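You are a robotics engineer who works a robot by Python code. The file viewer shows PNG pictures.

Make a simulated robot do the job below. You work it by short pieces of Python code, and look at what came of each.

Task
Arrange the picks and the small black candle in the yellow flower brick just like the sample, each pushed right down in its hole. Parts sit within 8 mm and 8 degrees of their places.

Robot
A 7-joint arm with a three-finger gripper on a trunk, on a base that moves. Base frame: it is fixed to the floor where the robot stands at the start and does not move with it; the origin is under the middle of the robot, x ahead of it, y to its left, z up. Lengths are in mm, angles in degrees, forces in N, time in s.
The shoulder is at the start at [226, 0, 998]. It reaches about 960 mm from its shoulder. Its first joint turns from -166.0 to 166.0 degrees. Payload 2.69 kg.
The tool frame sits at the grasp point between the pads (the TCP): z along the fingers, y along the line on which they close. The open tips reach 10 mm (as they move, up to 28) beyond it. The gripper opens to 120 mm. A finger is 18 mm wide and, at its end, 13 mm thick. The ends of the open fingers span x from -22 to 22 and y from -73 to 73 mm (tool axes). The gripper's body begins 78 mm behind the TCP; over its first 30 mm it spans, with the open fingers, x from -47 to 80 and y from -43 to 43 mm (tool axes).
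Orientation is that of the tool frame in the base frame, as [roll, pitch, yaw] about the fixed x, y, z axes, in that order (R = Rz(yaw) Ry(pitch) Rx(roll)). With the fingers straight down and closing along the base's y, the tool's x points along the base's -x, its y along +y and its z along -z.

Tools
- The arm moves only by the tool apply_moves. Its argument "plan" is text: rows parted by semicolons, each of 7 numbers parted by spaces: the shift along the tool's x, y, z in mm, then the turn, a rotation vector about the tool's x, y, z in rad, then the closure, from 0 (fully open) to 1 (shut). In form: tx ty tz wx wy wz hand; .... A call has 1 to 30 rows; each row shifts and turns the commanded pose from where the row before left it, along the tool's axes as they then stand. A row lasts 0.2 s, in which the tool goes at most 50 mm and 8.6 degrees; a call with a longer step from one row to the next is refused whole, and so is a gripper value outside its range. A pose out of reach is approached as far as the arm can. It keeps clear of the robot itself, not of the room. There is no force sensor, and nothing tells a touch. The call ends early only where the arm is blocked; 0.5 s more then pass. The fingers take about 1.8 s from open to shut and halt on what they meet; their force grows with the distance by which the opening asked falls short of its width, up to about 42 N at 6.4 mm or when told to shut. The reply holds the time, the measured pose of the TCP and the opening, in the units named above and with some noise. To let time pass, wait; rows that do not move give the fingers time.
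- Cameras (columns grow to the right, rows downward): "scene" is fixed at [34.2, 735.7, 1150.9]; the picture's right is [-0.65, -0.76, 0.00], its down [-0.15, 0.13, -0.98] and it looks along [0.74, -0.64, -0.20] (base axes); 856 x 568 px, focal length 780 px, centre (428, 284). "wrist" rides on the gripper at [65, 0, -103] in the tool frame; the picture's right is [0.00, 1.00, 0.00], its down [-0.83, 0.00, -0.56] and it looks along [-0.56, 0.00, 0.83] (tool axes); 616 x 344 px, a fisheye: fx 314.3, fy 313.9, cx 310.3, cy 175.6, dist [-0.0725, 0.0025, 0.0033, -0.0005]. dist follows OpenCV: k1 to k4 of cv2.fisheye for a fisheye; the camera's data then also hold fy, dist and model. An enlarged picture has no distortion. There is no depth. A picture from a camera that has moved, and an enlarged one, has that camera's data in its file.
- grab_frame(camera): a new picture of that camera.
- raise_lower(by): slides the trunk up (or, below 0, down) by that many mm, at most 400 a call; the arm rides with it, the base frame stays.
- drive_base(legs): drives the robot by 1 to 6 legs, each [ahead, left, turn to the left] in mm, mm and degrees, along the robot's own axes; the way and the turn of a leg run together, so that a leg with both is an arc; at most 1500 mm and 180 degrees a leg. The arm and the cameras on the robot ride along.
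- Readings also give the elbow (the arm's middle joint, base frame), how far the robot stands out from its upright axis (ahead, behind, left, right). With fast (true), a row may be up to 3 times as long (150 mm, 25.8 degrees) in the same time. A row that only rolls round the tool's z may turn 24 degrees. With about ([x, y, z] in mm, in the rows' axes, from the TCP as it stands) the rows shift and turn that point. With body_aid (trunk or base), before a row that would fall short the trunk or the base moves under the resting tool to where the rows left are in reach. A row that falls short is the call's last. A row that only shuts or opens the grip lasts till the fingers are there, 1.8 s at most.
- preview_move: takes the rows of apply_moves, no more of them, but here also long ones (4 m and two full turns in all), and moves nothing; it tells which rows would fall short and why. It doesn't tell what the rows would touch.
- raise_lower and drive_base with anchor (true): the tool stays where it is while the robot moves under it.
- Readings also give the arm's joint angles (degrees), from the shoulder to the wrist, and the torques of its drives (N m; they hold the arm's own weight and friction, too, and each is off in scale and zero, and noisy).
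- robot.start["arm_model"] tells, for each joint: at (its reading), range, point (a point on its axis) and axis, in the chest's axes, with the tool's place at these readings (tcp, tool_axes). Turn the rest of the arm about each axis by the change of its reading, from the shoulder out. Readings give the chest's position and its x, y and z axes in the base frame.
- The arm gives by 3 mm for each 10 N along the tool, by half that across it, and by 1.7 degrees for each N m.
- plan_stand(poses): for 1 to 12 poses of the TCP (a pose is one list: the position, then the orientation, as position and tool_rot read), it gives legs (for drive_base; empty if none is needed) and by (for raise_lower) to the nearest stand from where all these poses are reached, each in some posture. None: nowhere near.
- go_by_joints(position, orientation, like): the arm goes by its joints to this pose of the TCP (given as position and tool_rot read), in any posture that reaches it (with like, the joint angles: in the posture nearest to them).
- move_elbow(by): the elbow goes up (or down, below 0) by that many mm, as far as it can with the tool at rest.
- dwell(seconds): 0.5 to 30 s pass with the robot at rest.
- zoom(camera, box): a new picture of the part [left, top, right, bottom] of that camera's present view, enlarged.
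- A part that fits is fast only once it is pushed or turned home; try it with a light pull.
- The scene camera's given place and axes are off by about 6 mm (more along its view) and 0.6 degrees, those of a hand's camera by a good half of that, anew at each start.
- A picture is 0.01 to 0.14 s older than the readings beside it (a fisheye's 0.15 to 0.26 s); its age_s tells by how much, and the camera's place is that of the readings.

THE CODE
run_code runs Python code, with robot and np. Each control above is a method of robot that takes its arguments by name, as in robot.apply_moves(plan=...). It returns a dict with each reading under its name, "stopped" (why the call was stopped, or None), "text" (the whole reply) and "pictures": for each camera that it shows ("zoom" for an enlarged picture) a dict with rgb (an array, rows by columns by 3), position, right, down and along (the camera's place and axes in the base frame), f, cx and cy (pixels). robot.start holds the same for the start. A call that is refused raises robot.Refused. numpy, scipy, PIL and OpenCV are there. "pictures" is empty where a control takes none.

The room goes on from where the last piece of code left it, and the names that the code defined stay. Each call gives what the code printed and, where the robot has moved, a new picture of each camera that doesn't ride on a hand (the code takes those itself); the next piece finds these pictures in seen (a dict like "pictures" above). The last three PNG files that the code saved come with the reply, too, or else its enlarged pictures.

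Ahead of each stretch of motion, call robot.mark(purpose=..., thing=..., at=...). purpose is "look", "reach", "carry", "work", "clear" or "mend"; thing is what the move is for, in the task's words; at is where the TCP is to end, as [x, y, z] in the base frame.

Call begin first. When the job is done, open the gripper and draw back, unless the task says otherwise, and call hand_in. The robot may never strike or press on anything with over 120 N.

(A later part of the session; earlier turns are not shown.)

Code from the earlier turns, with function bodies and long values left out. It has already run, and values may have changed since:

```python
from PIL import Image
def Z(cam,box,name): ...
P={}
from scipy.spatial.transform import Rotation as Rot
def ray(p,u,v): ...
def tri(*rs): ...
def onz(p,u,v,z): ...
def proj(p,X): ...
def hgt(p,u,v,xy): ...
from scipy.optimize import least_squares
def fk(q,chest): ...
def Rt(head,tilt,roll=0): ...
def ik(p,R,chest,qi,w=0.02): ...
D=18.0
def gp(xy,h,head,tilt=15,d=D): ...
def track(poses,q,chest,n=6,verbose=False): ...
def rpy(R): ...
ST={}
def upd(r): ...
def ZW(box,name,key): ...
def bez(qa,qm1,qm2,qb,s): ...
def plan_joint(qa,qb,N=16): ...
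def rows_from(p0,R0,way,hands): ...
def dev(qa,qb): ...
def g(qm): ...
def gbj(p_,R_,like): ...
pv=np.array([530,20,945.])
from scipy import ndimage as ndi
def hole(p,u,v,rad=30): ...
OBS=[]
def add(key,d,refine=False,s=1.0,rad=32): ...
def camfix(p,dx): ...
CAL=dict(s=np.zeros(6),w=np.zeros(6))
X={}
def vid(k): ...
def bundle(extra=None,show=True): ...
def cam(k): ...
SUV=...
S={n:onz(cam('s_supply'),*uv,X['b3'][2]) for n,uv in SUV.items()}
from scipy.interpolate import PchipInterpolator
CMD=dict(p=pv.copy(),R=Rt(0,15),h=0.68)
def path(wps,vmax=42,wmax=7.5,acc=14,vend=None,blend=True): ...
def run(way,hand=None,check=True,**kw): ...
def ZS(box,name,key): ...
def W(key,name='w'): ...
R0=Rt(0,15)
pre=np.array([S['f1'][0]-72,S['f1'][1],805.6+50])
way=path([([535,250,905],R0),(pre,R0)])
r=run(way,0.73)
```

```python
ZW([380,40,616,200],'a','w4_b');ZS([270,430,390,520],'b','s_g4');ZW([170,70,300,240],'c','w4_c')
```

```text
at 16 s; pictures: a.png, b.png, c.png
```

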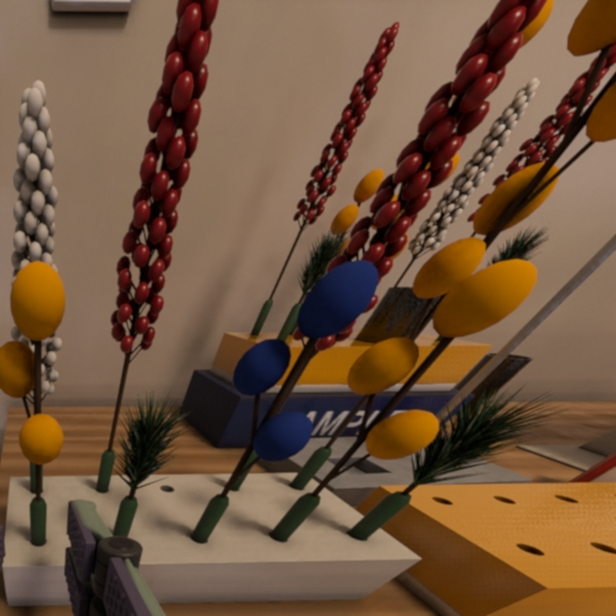

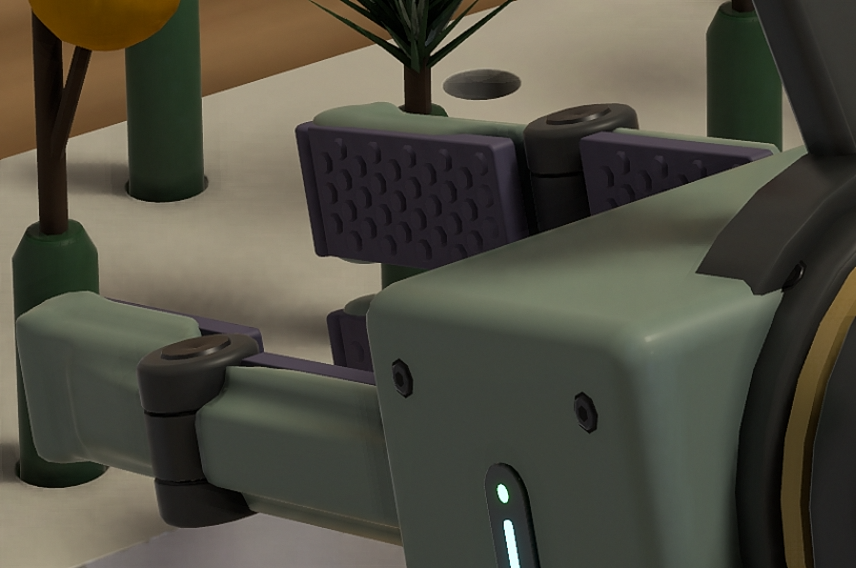

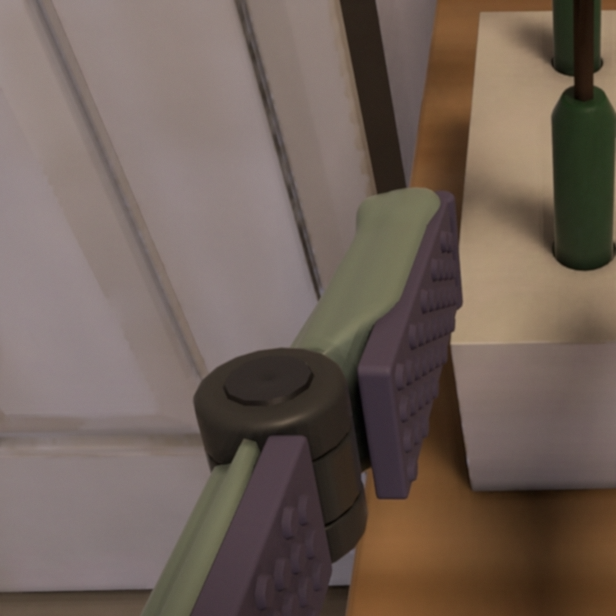

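```python
add('w4_a',dict(sc1=(163,322),sc2=(187,34),f1=(277,240),b1=(272,77),b2=(484,75),kU=(545,246),tbl1=(181,449),pU1=(375,112),pU2=(436,244)),s=1.5)
add('w4_c',dict(kT=(268,377)),s=1.5)
add('s_g4',dict(kT=(195,347),kU=(579,114),pU1=(296,125),pU2=(513,141)),s=2)
add('s_supply',dict(sc1=(185,447),sc2=(4,314),f1=(213,391),b1=(105,318),b2=(258,269)),s=1.0)
add('w4_b',dict(b3=(167,489),sc3=(421,559),B1=(441,501),B2=(504,500),B3=(567,498),F1=(530,549),c4=(382,486)),s=1.2)
OBS[:]=[o for o in OBS if o[1]!='tbl1']
tp4,tR4=P['w4']['tp'],P['w4']['tR']
bundle()
for n in ['kT','kU','pU1','pU2']:print(n,tR4.T@(X[n]-tp4))
c=cam('w4');print('cam in tool',tR4.T@(c['position']-tp4))
```

```text
big s_g4 pU2 [-5.4 -3.4]
cost 22.153665139398075 222 scene [0.28, 7.67, 8.96, 0.08, 0.57, -0.31] wrist [1.26, 2.85, -2.55, 0.33, -0.17, 0.57] [0.75, 0.84, 3.11, 0.1, 0.09, 0.1]
{'w0': [0.07, 0.03, -0.06, -0.01, 0.02, 0.0], 'w1': [-0.03, 0.02, 0.11, 0.02, -0.03, 0.01], 'w3': [0.16, -0.28, -0.15, 0.04, 0.02, 0.0], 'w4': [-0.16, 0.31, 0.03, -0.04, -0.01, 0.01]}
B1 [664.5  53.3 809.3] [2.  0.6 2.5]
B2 [665.3  -2.7 809.3] [2.  0.5 2.5]
B3 [666.1 -58.8 809.3] [2.1 0.6 2.5]
B4 [ 666.9 -114.9  809.3] [2.1 0.6 2.6]
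B5 [ 667.7 -170.9  809.3] [2.1 0.6 2.6]
C [605.  -87.2 809.3] [2.1 0.9 2.5]
F1 [601.6  52.6 809.3] [2.  0.5 2.5]
F2 [602.4  -3.4 809.3] [2.  0.5 2.5]
F5 [ 604.9 -171.8  809.3] [2.  0.6 2.5]
b1 [689.7 410.3 806.8] [2.3 0.9 2.6]
b2 [690.4 348.2 806.8] [2.3 0.9 2.6]
b3 [691.4 286.  806.9] [2.1 0.8 2.6]
c1 [566.   84.3 809.3] [2.  0.6 2.5]
c2 [ 570.1 -205.   809.3] [2.1 0.7 2.5]
c3 [ 694.4 -203.5  809.3] [2.2 0.8 2.5]
c4 [689.6  86.7 809.3] [2.2 0.9 2.5]
f1 [617.6 409.3 806.8] [2.2 0.9 2.6]
g1 [ 784.6 -122.2  785.2] [2.3 0.9 2.7]
g2 [829.5  60.8 784.6] [2.5 1.  2.7]
kT [526.1 441.5 869.3] [2.1 0.9 2.6]
kU [529.8 381.1 881.5] [2.4 1.  2.7]
m1 [905.8 108.3 879.2] [2.6 1.1 2.6]
m2 [ 905.8 -177.8  880. ] [3.2 1.9 2.7]
m4 [1027.9  111.2  879.2] [3.  1.3 2.7]
pU1 [577.2 394.3 867.7] [2.4 0.9 2.6]
pU2 [529.5 392.7 881.7] [2.4 0.9 2.7]
sc1 [590.9 434.4 806.8] [2.2 0.9 2.6]
sc2 [714.9 436.3 806.9] [2.4 1.  2.6]
sc3 [595.1 135.3 806.8] [2.  0.7 2.6]
wick [1049.4 -412.4  845.4] [5. 4. 3.]
kT [ 11.  -29.4 -20.7]
kU [ 23.7  30.9 -20.3]
pU1 [22.8 17.6 29.1]
pU2 [ 23.8  19.3 -20.5]
cam in tool [  65.2    1.9 -104.8]
at 16 s; pictures: none, as the robot has not moved
```

```python
def extra(x,pts):
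    v=x[12+6*3:18+6*3]
    T=lambda n: tR4.T@(pts[n]-tp4)
    return [(T('kT')[1]+T('kU')[1])/.5,(T('pU1')[0]-22)/.5,(T('pU2')[0]-22)/.7,(T('pU1')[2]-28)/.7]
bundle(extra,show=False)
for n in ['kT','kU','pU1','pU2']:print(n,tR4.T@(X[n]-tp4))
ZB=X['B1'][2];ZSUP=X['f1'][2]
H={n:X[n].copy() for n in ['B1','B2','B3','B4','B5','F1','F2','F5','C']}
S={n:onz(cam('s_supply'),*uv,ZSUP) for n,uv in SUV.items()}
ux=X['b1']-X['f1'];uy=(X['b3']-X['b1'])/2
for i in range(5):
    print(i+1,S['f%d'%(i+1)],X['f1']+uy*i,S['b%d'%(i+1)],X['b1']+uy*i)
    S['f%d'%(i+1)]=X['f1']+uy*i;S['b%d'%(i+1)]=X['b1']+uy*i
print(H)
print('table',hgt(cam('w4_a'),181,449,X['sc1']),hgt(cam('s_brick'),314,474,X['c1']))
print('sleeve top',hgt(cam('s_supply'),210,288,S['f1']),hgt(cam('w4_a'),277,104,S['f1']))
print(ST['r']['text'])
```

```text
big s_g4 pU2 [-6.7 -2.2]
cost 23.959391314248986 226 scene [0.81, 9.01, 8.54, 0.11, 0.5, -0.32] wrist [0.84, 3.47, -1.78, 0.37, -0.15, 0.51] [0.51, 0.64, 1.13, 0.09, 0.08, 0.09]
{'w0': [0.16, -0.01, -0.09, -0.0, 0.04, 0.0], 'w1': [-0.0, -0.08, 0.01, 0.03, -0.02, 0.0], 'w3': [0.2, -0.37, -0.06, 0.04, -0.0, 0.01], 'w4': [-0.35, 0.62, 0.09, -0.05, -0.03, 0.01]}
kT [ 10.  -29.9 -20.8]
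kU [ 22.9  30.1 -20.8]
pU1 [21.9 16.8 28.3]
pU2 [ 22.7  18.7 -20.3]
1 [616.8 410.1 805.8] [617.4 409.9 805.8] [688.2 411.7 805.8] [689.5 411.  805.8]
2 [617.5 348.3 805.8] [618.4 347.6 805.9] [689.2 349.7 805.8] [690.6 348.7 805.8]
3 [618.8 286.2 805.8] [619.4 285.3 805.9] [692.1 286.  805.8] [691.6 286.5 805.9]
4 [619.4 224.7 805.8] [620.5 223.1 805.9] [692.3 224.5 805.8] [692.6 224.2 805.9]
5 [620.8 162.1 805.8] [621.5 160.8 805.9] [694.  162.4 805.8] [693.7 161.9 805.9]
{'B1': array([664.9,  53.7, 808.4]), 'B2': array([665.7,  -2.3, 808.3]), 'B3': array([666.6, -58.5, 808.4]), 'B4': array([ 667.5, -114.6,  808.4]), 'B5': array([ 668.4, -170.6,  808.4]), 'F1': array([601.9,  52.9, 808.4]), 'F2': array([602.7,  -3.1, 808.4]), 'F5': array([ 605.5, -171.6,  808.4]), 'C': array([605.5, -86.9, 808.4])}
table (np.float64(758.3), 0.0, 0.259) (np.float64(759.1), -0.6, 0.31)
sleeve top (np.float64(841.8), -0.2, 0.322) (np.float64(842.5), -0.0, 0.206)
clock: 16.1
position: [543.2, 412.0, 853.3]
tool_rot: [179.8, -74.9, 0.1]
finger_gap: 33.3
joint angles: [22.7, 62.0, -87.9, 121.6, -10.2, -99.0, -104.2]
joint torques: [-0.61, 14.45, 9.03, 5.14, -1.45, 0.57, -0.01]
elbow: [313.0, 60.1, 830.2]
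joints allow a turn about the tool's z of: [320.0, -130.0]
trunk travel left (down, up): [-575.0, 38.0]
robot x, y, heading: [-216.6, 150.0, -0.1]
stands out: [795.0, 306.0, 306.0, 306.0]
chest position: [-91.3, 150.2, 998.5]
chest axes: [[1.0, 0.0, 0.0], [0.0, 1.0, 0.0001], [0.0, -0.0001, 1.0]]
at 16 s; pictures: none, as the robot has not moved
```

```python
def GP(P0,h,head,tilt=15,d=D):
    R=Rt(head,tilt);return np.array(P0,float)+[0,0,h]-R[:,2]*d,R
def sync(): CMD['p']=ST['p'].copy()
g_,R_=GP(S['f1'],26.5,0)
robot.mark(purpose='reach',thing='short yellow pick',at=[float(v) for v in g_])
sync()
r=run(path([(g_+[0,0,1.0],R_)],vmax=20,acc=10))
W('w5');ZW([230,100,400,290],'a','w5_a');ZS([225,420,375,530],'b','s_g5')
```

```text
t 17.6 p [602.3 409.7 839.5] err [ 2.3 -0.2  1.5] rot err [-0.13, 0.1, -0.18] gap 33.3 
 q [  22.6   62.8  -86.7  112.    -9.   -89.5 -103.4] elbow [318.7, 61.7, 835.9] tq [-0.46, 16.22, 9.19, 5.35, -1.61, 0.34, 0.12]
at 18 s; pictures: scene, w.png, a.png, b.png
```

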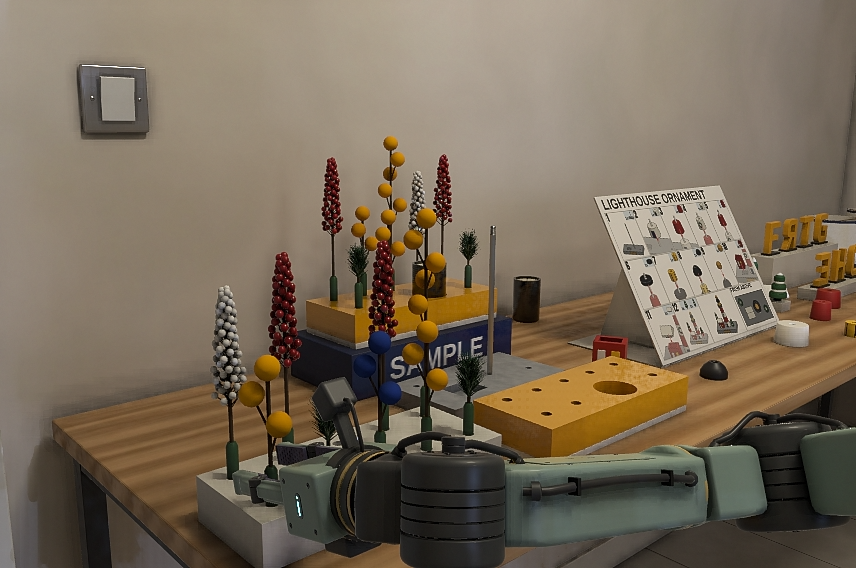

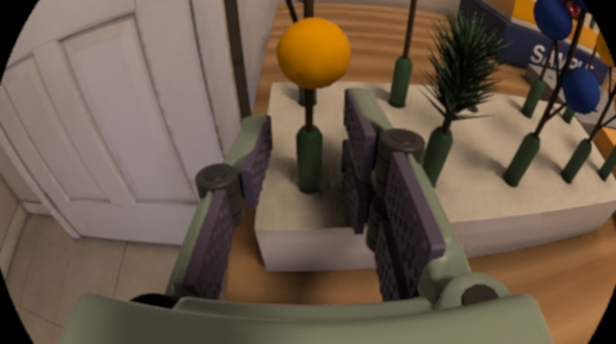

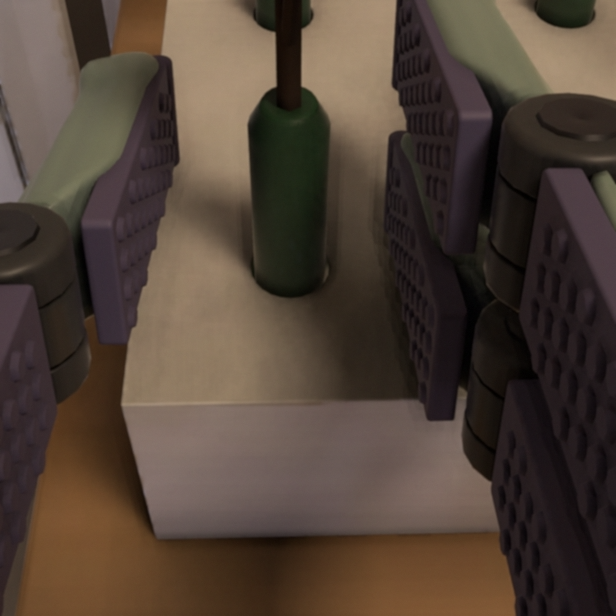

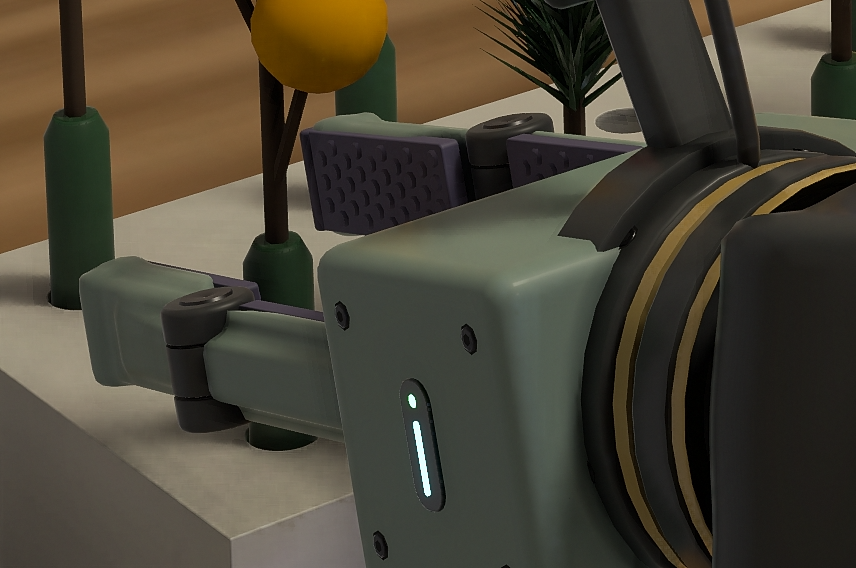

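```python
CMD['p']=CMD['p']+np.array([1.8,-0.4,2.3])
c=cam('w5_a');print('hole',onz(c,290,266,ZSUP),'corner',onz(c,122,403,ZSUP),X['sc1'],'top',hgt(c,289,101,S['f1']))
c=cam('s_g5');kU=tri(ray(c,509,123),ray(cam('w5_a'),577,120));print(kU,ST['R'].T@(kU[0]-ST['p']))
tgt=g_+[0.5,0,0.6]
r=run([(tgt,R_),(tgt,R_)],[CMD['h'],1.0])
W('w6');ZW([230,100,400,290],'a','w6_a');ZS([225,340,375,530],'b','s_g6')
```

```text
hole [620.4 411.1 805.8] corner [593.7 436.6 805.8] [590.7 434.9 805.8] top (np.float64(844.6), 1.3, 0.136)
(array([588.3, 382. , 865.6]), [0.9, 0.9]) [ 21.5  27.8 -20.2]
t 18.7 p [601.  410.3 836.3] err [ 0.5  0.4 -1.3] rot err [-0.18, 0.1, -0.18] gap 11.6 
 q [  22.7   62.6  -87.   112.2   -9.2  -89.6 -103.3] elbow [316.4, 61.1, 833.5] tq [-1.36, 17.11, 9.45, 5.43, -1.47, 0.88, 0.05]
at 19 s; pictures: scene, w.png, a.png, b.png
```

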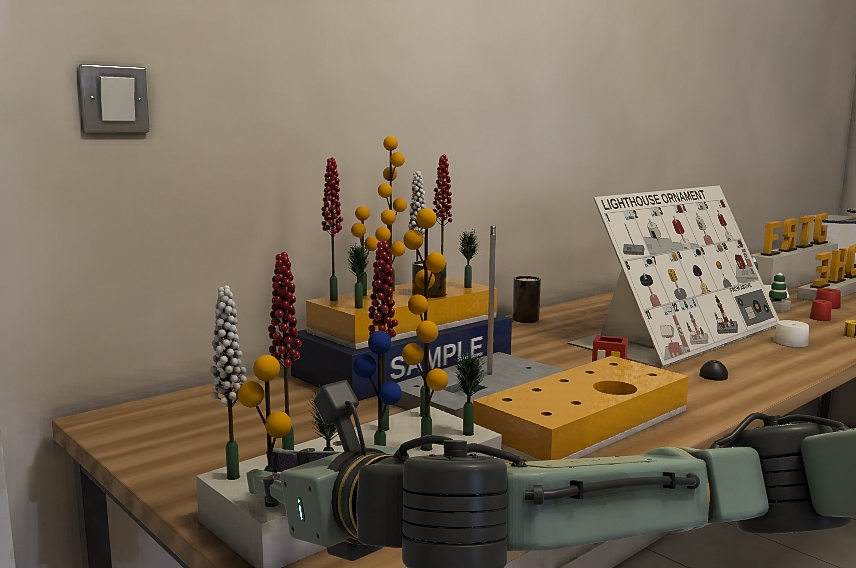

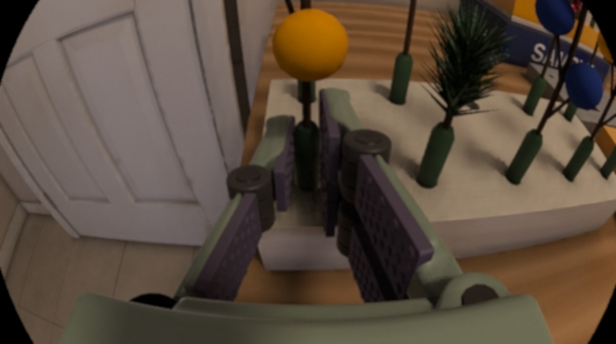

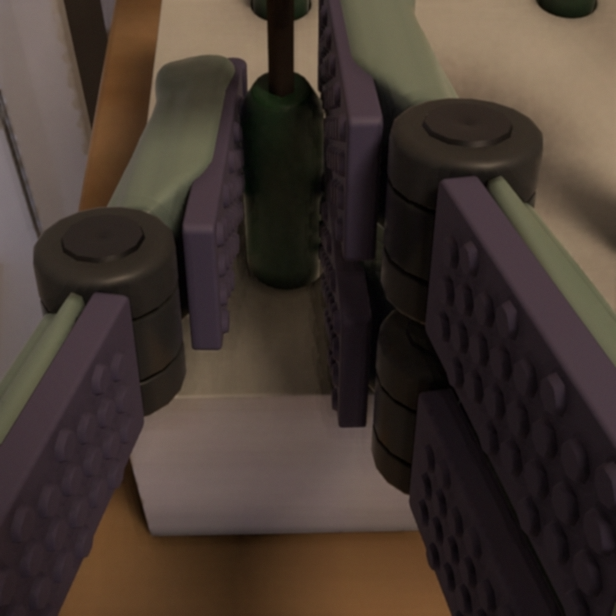

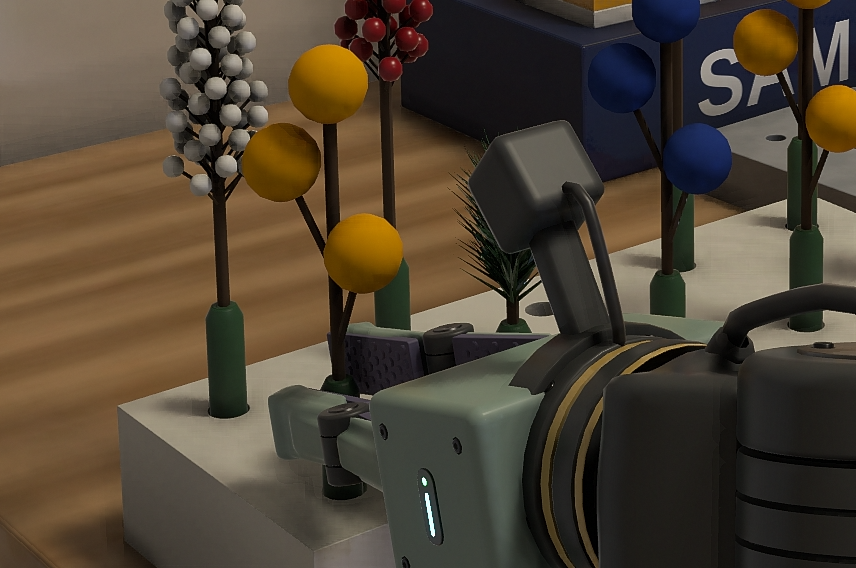

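```python
c=cam('w6_a');print('hole',onz(c,283,260,ZSUP),'b2',onz(c,567,-3,ZSUP),'corner bottom',onz(c,149,533,758.5))
GR=dict(p=ST['p'].copy(),R=ST['R'].copy(),cmd=CMD['p'].copy())
robot.mark(purpose='carry',thing='short yellow pick',at=[float(v) for v in GP(H['B2'],26,0)[0]])
r=run(path([(CMD['p']+[0,0,56],R_)],vmax=20,acc=8))
W('w7');ZW([230,100,400,290],'a','w7_a');ZS([200,290,380,520],'b','s_g7')
```

```text
hole [617.7 411.7 805.8] b2 [693.3 349.2 805.8] corner bottom [591.6 436.8 758.5]
t 20.5 p [599.8 409.8 894. ] err [-0.7 -0.1  0.4] rot err [-0.05, 0.1, 0.01] gap 11.6 
 q [  20.9   66.5  -81.1  114.2   -3.9  -93.2 -106.9] elbow [327.2, 64.2, 859.9] tq [-0.03, 16.76, 9.34, 4.16, -1.63, 0.55, 0.07]
at 21 s; pictures: scene, w.png, a.png, b.png
```

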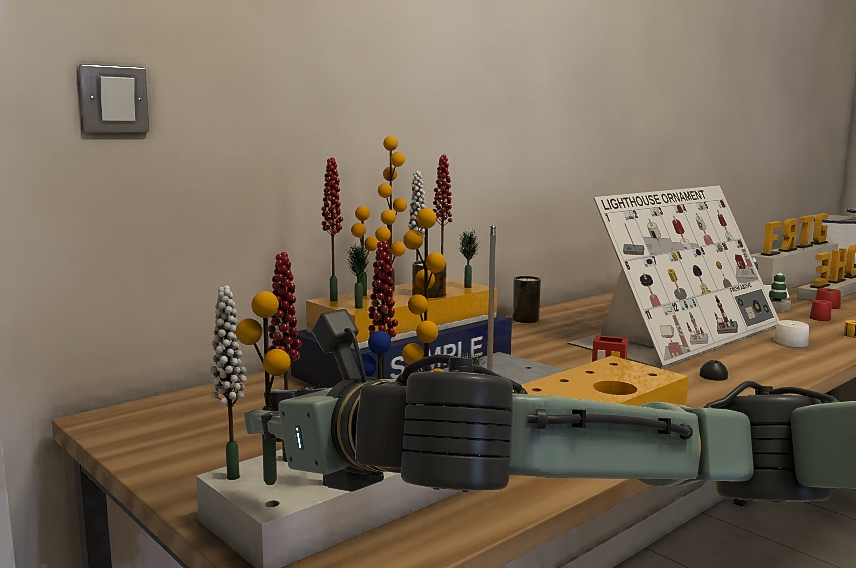

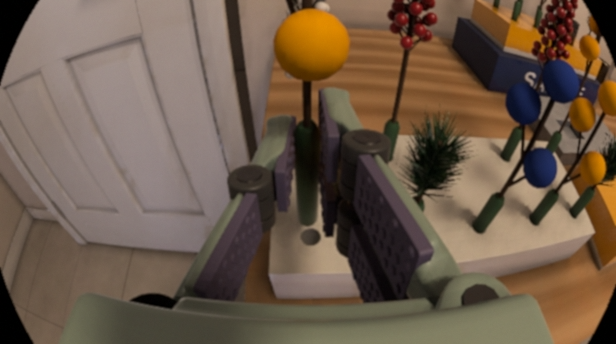

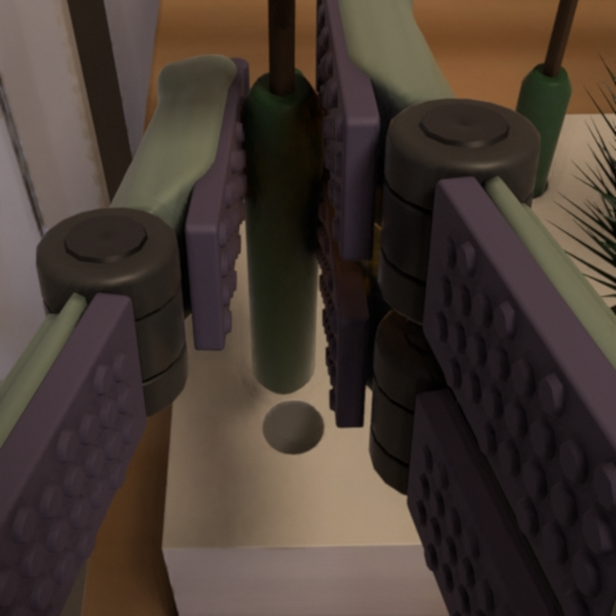

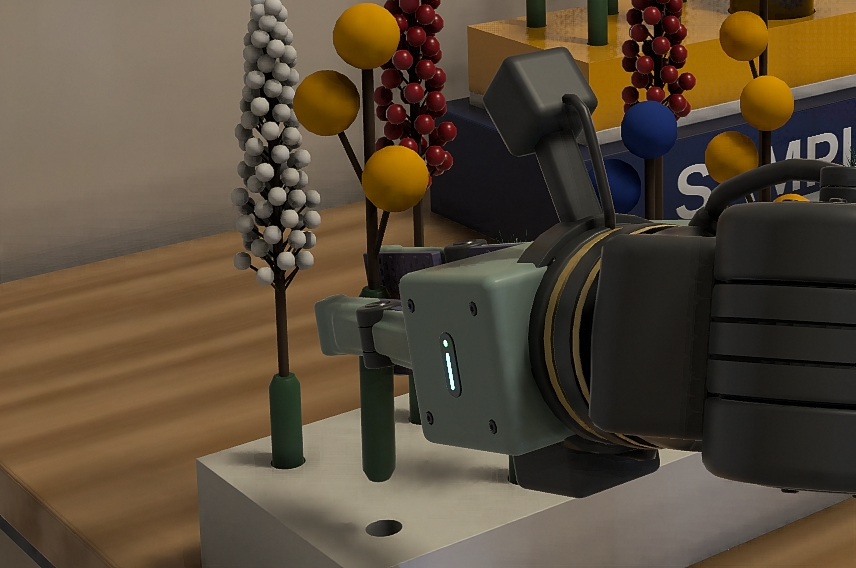

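```python
def edges(p,u,v,hw,rows=3):
    """centre and width of a dark upright bar near column u (half width about hw) at row v"""
    g=p['rgb'][int(v)-rows:int(v)+rows+1].astype(float).mean(0);g=ndi.gaussian_filter1d(g,0.8,axis=0)
    d=np.linalg.norm(np.diff(g,axis=0),axis=1);out=[]
    for c in (u-hw,u+hw):
        w=max(3,int(hw*0.3));a=int(round(c))-w;i=a+np.argmax(d[a:a+2*w+1])
        y0,y1,y2=d[i-1:i+2];out.append(i+0.5+0.5*(y0-y2)/(y0-2*y1+y2-1e-9))
    return (out[0]+out[1])/2,out[1]-out[0]
def plane(c,uv1,uv2):
    o,a=ray(c,*uv1);_,b=ray(c,*uv2);n=np.cross(a,b);return o,n/np.linalg.norm(n)
def axis(pl1,pl2,z):
    A=np.array([pl1[1],pl2[1],[0,0,1.]]);b=np.array([pl1[0]@pl1[1],pl2[0]@pl2[1],z]);p_=np.linalg.solve(A,b)
    d=np.cross(pl1[1],pl2[1]);d/=d[2];return p_,d
print([edges(P['s_g7'],378,v,17) for v in (385,420,460)],edges(P['s_g7'],369,135,6))
print([edges(P['w7_a'],282,v,32) for v in (300,330,355)],edges(P['w7_a'],281,20,13))
cs,cw=cam('s_g7'),cam('w7_a')
pls=plane(cs,(365,35),(edges(P['s_g7'],378,460,17)[0],460));plw=plane(cw,(edges(P['w7_a'],281,20,13)[0],20),(edges(P['w7_a'],282,355,32)[0],355))
print(axis(pls,plw,825),np.degrees(axis(pls,plw,825)[1]))
print('hole',tri(ray(cs,*hole(P['s_g7'],384,528)[:2]),ray(cw,*hole(P['w7_a'],293,427,45)[:2])),hole(P['s_g7'],384,528),hole(P['w7_a'],293,427,45))
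print('tip',hgt(cs,378,476,axis(pls,plw,825)[0]))
ZS([245,455,305,515],'b','s_g7b')
```

```text
[(np.float64(376.4208320603133), np.float64(33.567495154702726)), (np.float64(377.1067856394527), np.float64(32.98482827141629)), (np.float64(378.4775048764109), np.float64(33.083844993151445))] (np.float64(368.9025269077331), np.float64(11.140821326783168))
[(np.float64(285.7544287304379), np.float64(73.54063929615856)), (np.float64(287.29691168498005), np.float64(73.23803825848881)), (np.float64(286.3083176270661), np.float64(69.70953566291215))] (np.float64(281.2596421433569), np.float64(26.48255081917881))
(array([619.9, 409.7, 825. ]), array([-0.,  0.,  1.])) [-0.8  0.2 57.3]
hole (array([619.2, 408.6, 804.8]), [0.3, 0.3]) (np.float64(383.54583333333335), np.float64(527.9291666666667), np.int64(36), np.int64(17)) (np.float64(292.86070439256036), np.float64(427.5555995251286), np.int64(61), np.int64(53))
tip (np.float64(825.4), 0.3, 0.363)
at 21 s; pictures: b.png
```

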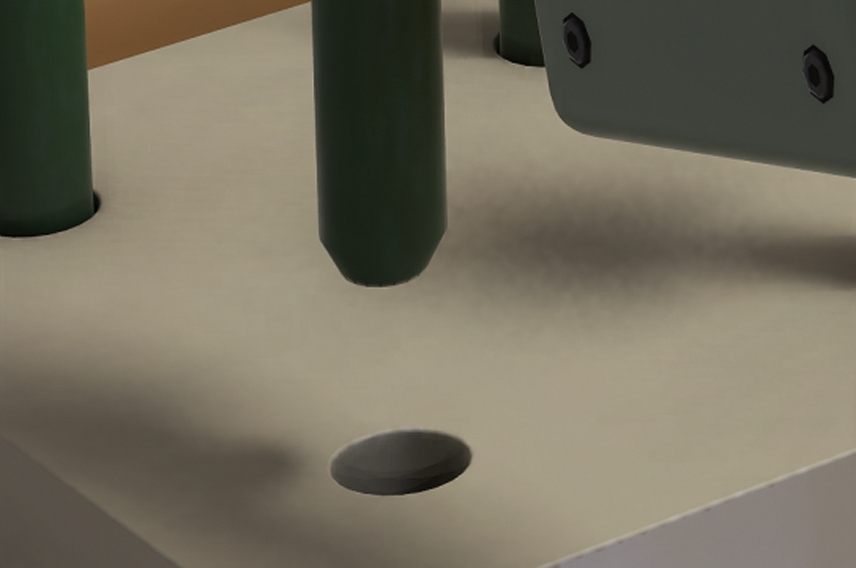

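```python
above=H['B2']+[-18.5,0,68+9]
r=run(path([([552,400,897],R0),([535,290,900],R0),([548,110,900],R0),([610,15,895],R0),(above,R0)]))
W('w8');ZW([230,100,400,290],'a','w8_a');ZS([470,255,650,410],'b','s_g8')
```

```text
t 24.1 p [645.8  -5.7 882.7] err [-1.4 -3.4 -2.6] rot err [-0.13, 0.1, -0.18] gap 11.6 
 q [  79.    70.2  -86.   115.6   21.1  -43.4 -126.7] elbow [106.4, -176.8, 880.3] tq [-0.28, 14.82, 11.4, 4.06, -1.01, 1.02, 0.13]
at 24 s; pictures: scene, w.png, a.png, b.png
```

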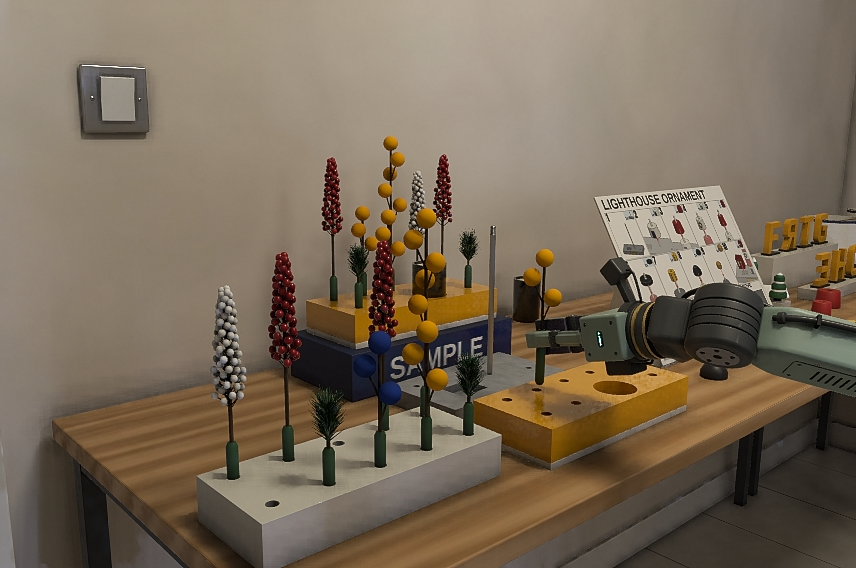

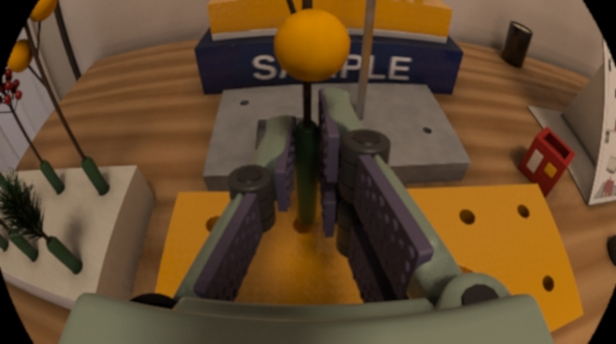

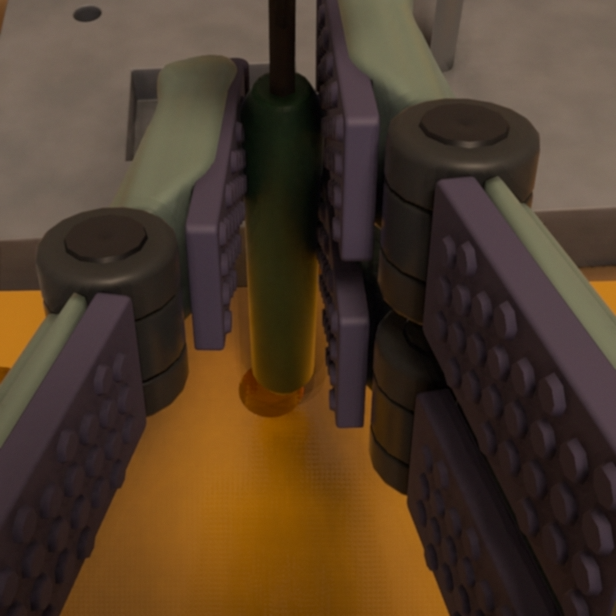

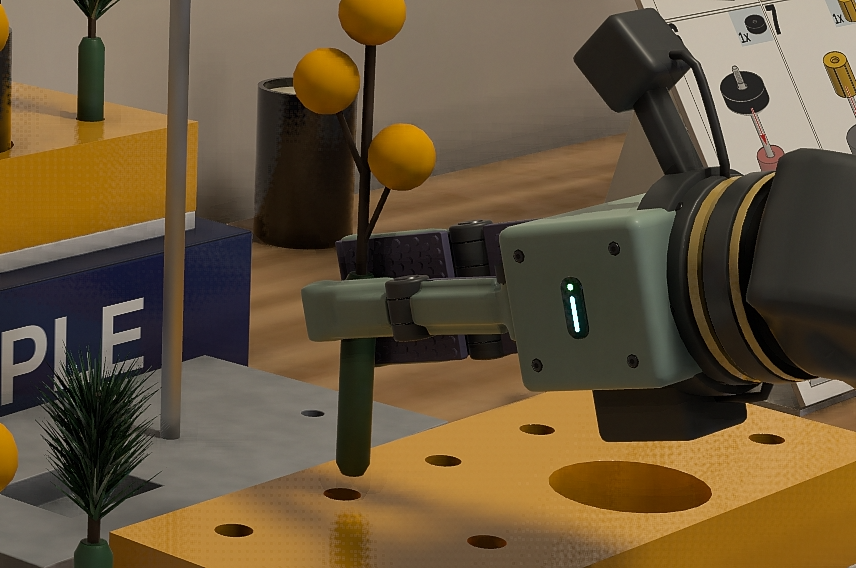

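```python
ZS([510,350,570,400],'b','s_g8b');ZW([280,190,335,250],'a','w8_b')
cs,cw=cam('s_g8'),cam('w8_a')
pls=plane(cs,(372,12),(edges(P['s_g8'],353,450,16)[0],450));plw=plane(cw,(281.3,20),(282.5,355))
a,d=axis(pls,plw,ZB);print('axis at top',a,np.degrees(d[:2]))
print('hole',tri(ray(cs,*hole(P['s_g8'],342,494)[:2]),ray(cw,271,391)),onz(cs,*hole(P['s_g8'],342,494)[:2],ZB),onz(cw,271,391,ZB))
print('tip',hgt(cs,352,473,a))
```

```text
axis at top [663.3  -4.3 808.4] [-0.2 -0.3]
hole (array([665. ,  -1.8, 808.8]), [0.2, 0.2]) [666.2  -2.9 808.4] [665.   -1.9 808.4]
tip (np.float64(816.3), -0.1, 0.35)
at 24 s; pictures: b.png, a.png
```

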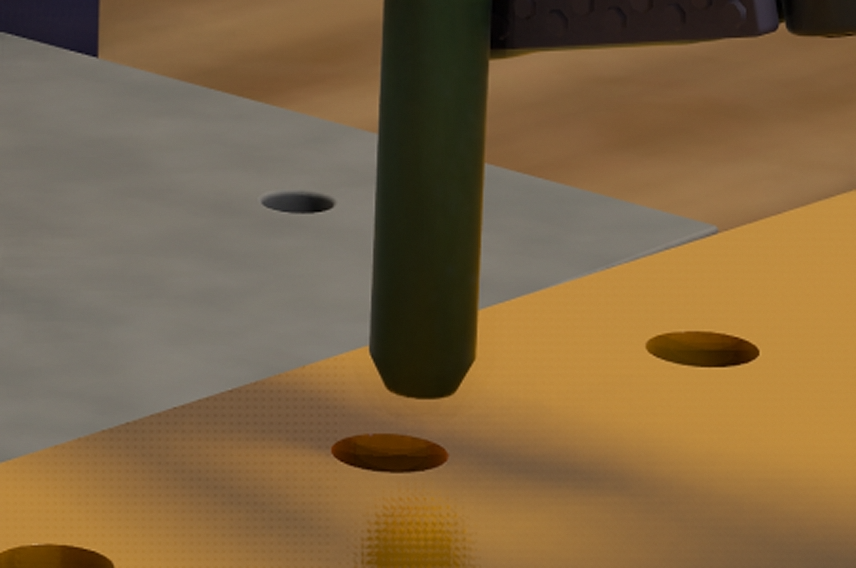

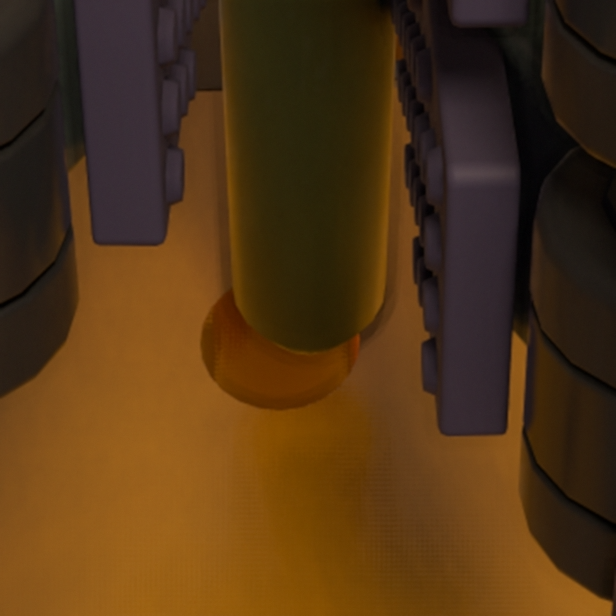

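```python
r=run([(CMD['p']+[0,0,-3.5],R0),(CMD['p']+[0,0,-6],R0)])
ZS([510,350,570,400],'b','s_g9');ZW([280,190,335,250],'a','w9_b')
```

```text
t 24.8 p [647.4  -3.5 878.6] err [ 0.2 -1.2 -0.7] rot err [-0.1, 0.1, -0.29] gap 11.6 
 q [  78.9   69.6  -86.3  115.5   20.4  -43.3 -126.6] elbow [106.8, -178.1, 872.6] tq [-0.26, 15.37, 11.45, 3.95, -1.05, 1.09, 0.09]
at 25 s; pictures: scene, b.png, a.png
```

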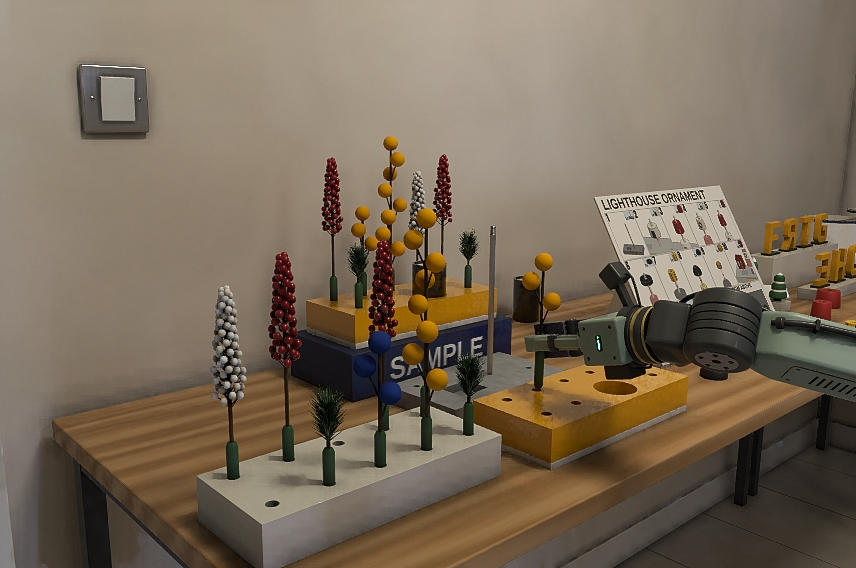

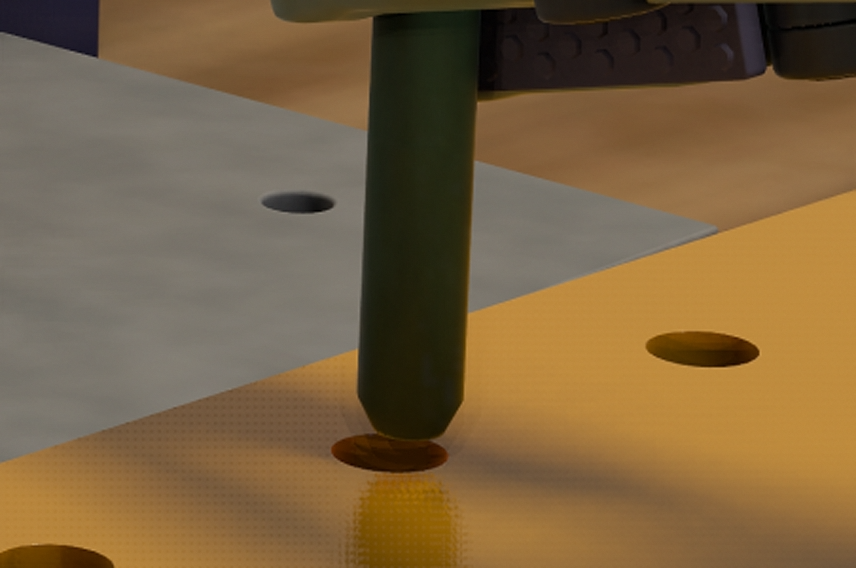

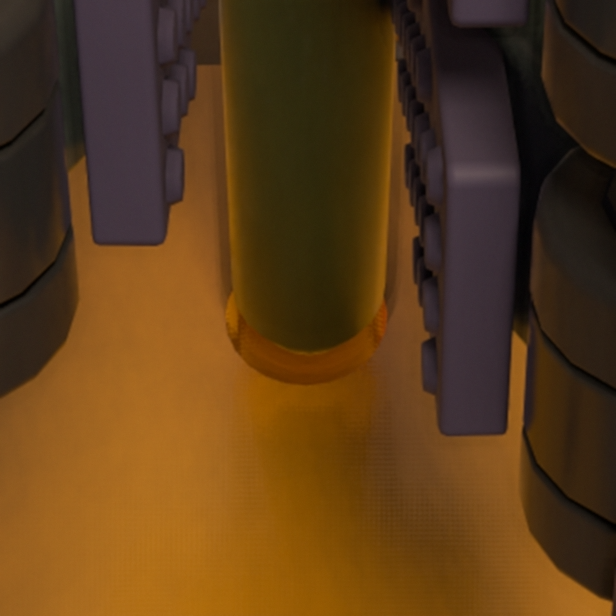

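```python
b=CMD['p']+[2.6,0.1,0];z0=b[2]
way=[(b,R0)]+[(np.array([b[0],b[1],z]),R0) for z in (z0-3,z0-7,z0-14,z0-23,z0-31,z0-37,839.0)]
r=run(way)
ZS([490,345,610,425],'b','s_g10');ZW([230,100,400,290],'a','w10_a')
```

```text
t 26.7 p [648.5  -3.1 840.1] err [-1.3 -0.9  1.1] rot err [-0.21, -0.1, -0.17] gap 11.6 
 q [  79.5   65.4  -89.4  113.8   15.1  -40.7 -126.4] elbow [100.4, -164.7, 849.8] tq [0.14, 13.83, 9.01, 4.06, -0.59, 0.78, 0.1]
at 27 s; pictures: scene, b.png, a.png
```

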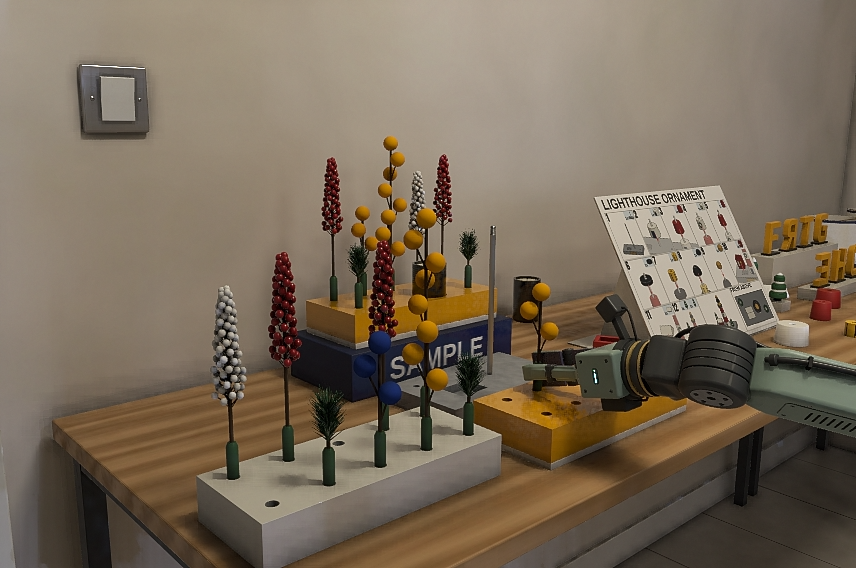

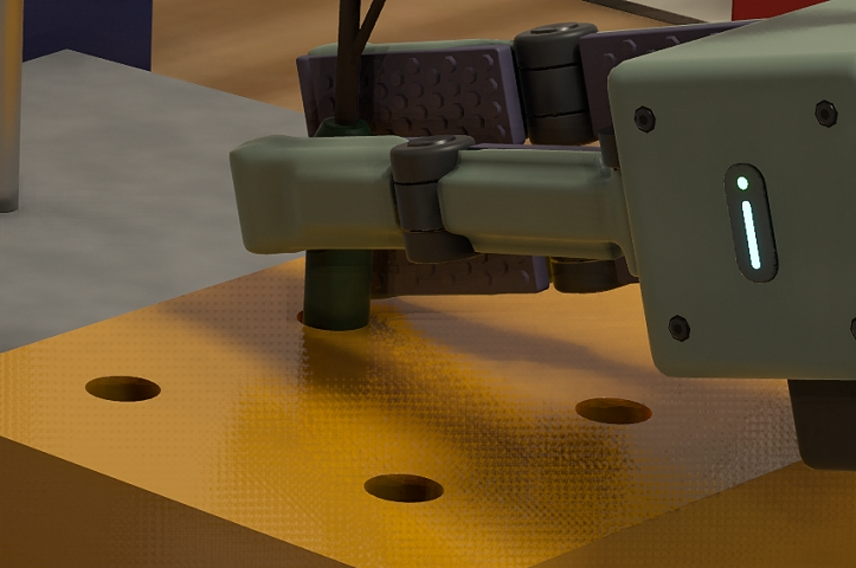

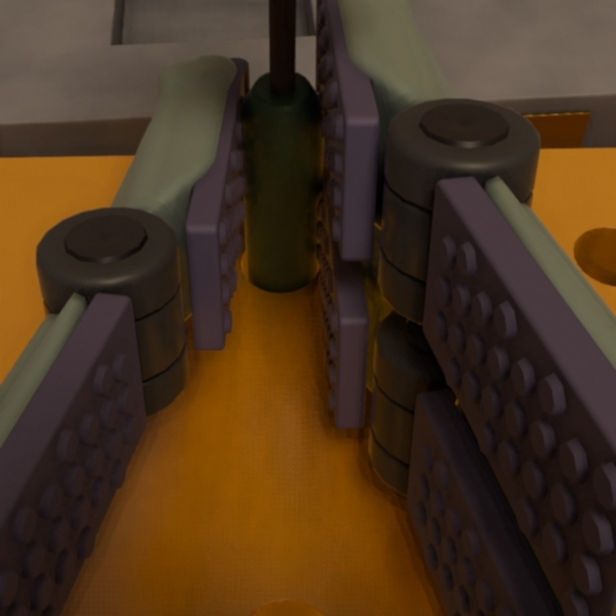

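```python
cs=cam('s_g10');print('before',hgt(cs,343,124,H['B2']),ZB)
c=cam('s_sample')
for nm,bot,top in (('B1',(139,325),(138,231)),('F1',(240,355),(239,256)),('F5',(684,274),(684,185))):
    o=onz(c,*bot,X['m1'][2]);print(nm,o,hgt(c,*top,o)[0]-o[2])
def force(dq=None):
    # vertical force estimate from torque change
    q=ST['q'];J=np.array([(fk(q+np.eye(7)[i]*0.01,ST['chest'])[0]-fk(q,ST['chest'])[0])/np.radians(0.01)/1000 for i in range(7)])
    return J
tq0=np.array(ST['r']['joint torques'])
robot.mark(purpose='work',thing='short yellow pick',at=[float(v) for v in CMD['p']+[0,0,-1]])
r=run([(CMD['p']+[0,0,-2],R0),(CMD['p']+[0,0,-3.5],R0),(CMD['p']+[0,0,-3.5],R0)])
print('dF',np.linalg.lstsq(force(),np.array(r['joint torques'])-tq0,rcond=None)[0])
ZS([490,345,610,425],'b','s_g11')
```

```text
before (np.float64(844.9), -0.7, 0.179) 808.3503214119065
B1 [1005.5   77.4  878.3] 35.85952069938946
F1 [941.8  77.1 878.3] 36.35952069938946
F5 [ 944.2 -146.9  878.3] 36.75952069938944
t 27.4 p [648.4  -2.7 840. ] err [-1.4 -0.5  4.5] rot err [-0.35, -0.5, -0.15] gap 11.6 
 q [  79.5   65.   -89.5  113.7   14.4  -40.5 -126.3] elbow [102.2, -166.2, 849.0] tq [-0.72, 11.98, 5.65, 3.41, 0.31, -0.01, 0.22]
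dF [-0.3  1.3 -5.7]
at 27 s; pictures: scene, b.png
```

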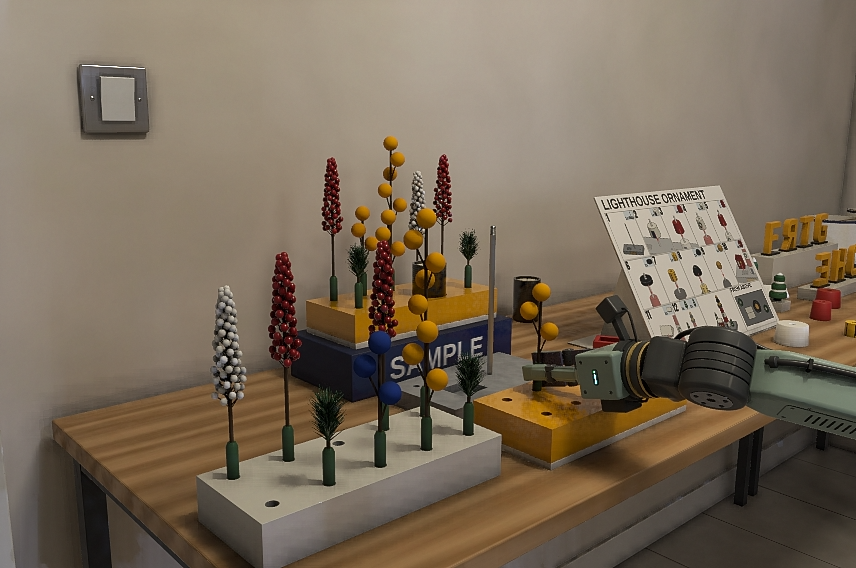

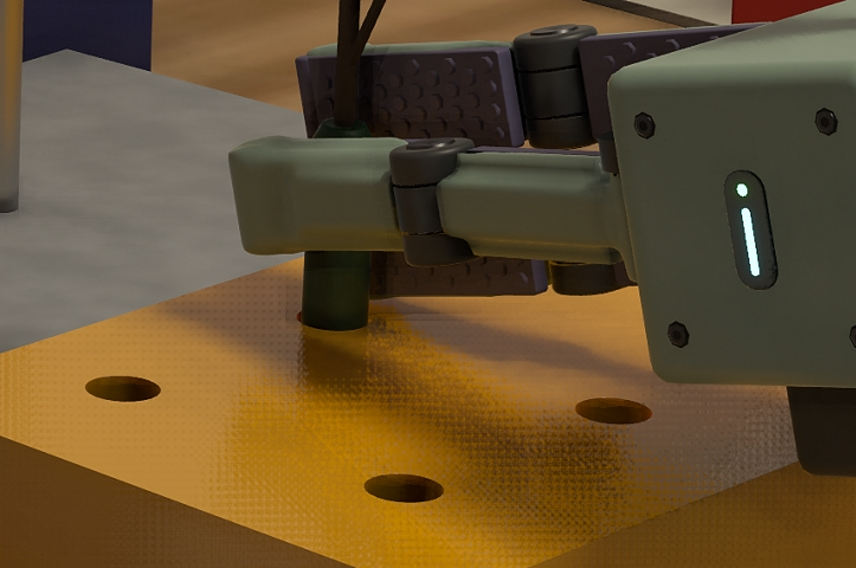

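```python
b=CMD['p'].copy()
r=run([(np.array([b[0],b[1],z]),R0) for z in (839.5,843.5,843.5)])
print('dF',np.linalg.lstsq(force(),np.array(r['joint torques'])-tq0,rcond=None)[0])
ZS([490,345,610,425],'b','s_g12')
```

```text
t 28.3 p [649.1  -2.6 843.8] err [-0.7 -0.4  0.3] rot err [-0.28, -0.0, -0.36] gap 11.6 
 q [  79.1   66.2  -89.1  113.9   15.7  -41.2 -126.2] elbow [108.9, -167.1, 852.8] tq [-1.71, 14.39, 10.18, 5.32, -0.83, 1.55, 0.17]
dF [2.9 2.1 2.7]
at 28 s; pictures: scene, b.png
```

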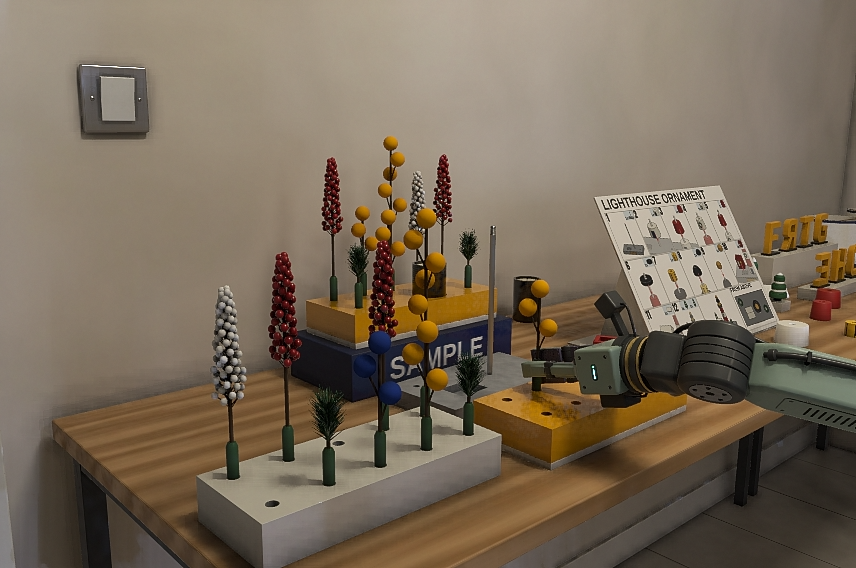

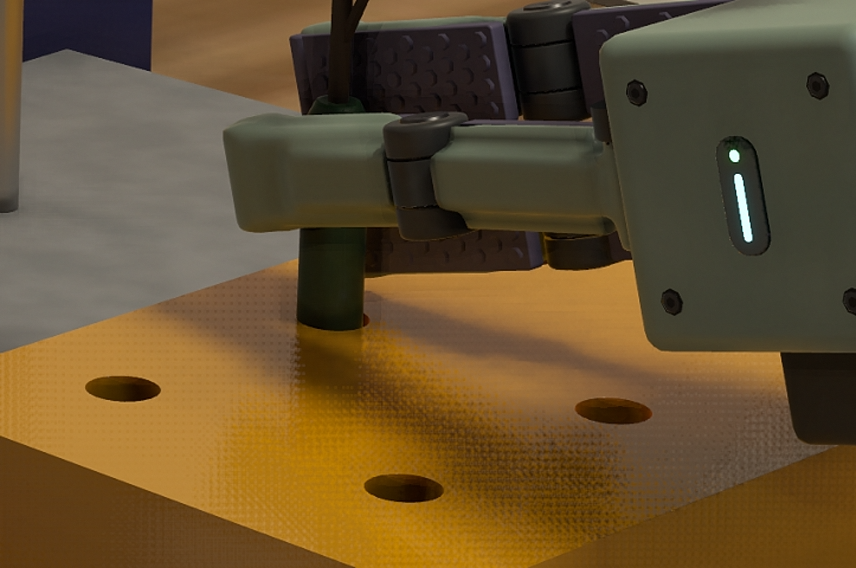

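```python
ZS([425,245,515,305],'a','s_sF5');ZS([300,262,390,322],'b','s_sB1')
Image.fromarray(P['s_g11']['rgb'][90:350,240:440]).resize((600,780),Image.LANCZOS).save('c.png')
```

```text
at 28 s; pictures: a.png, b.png, c.png
```

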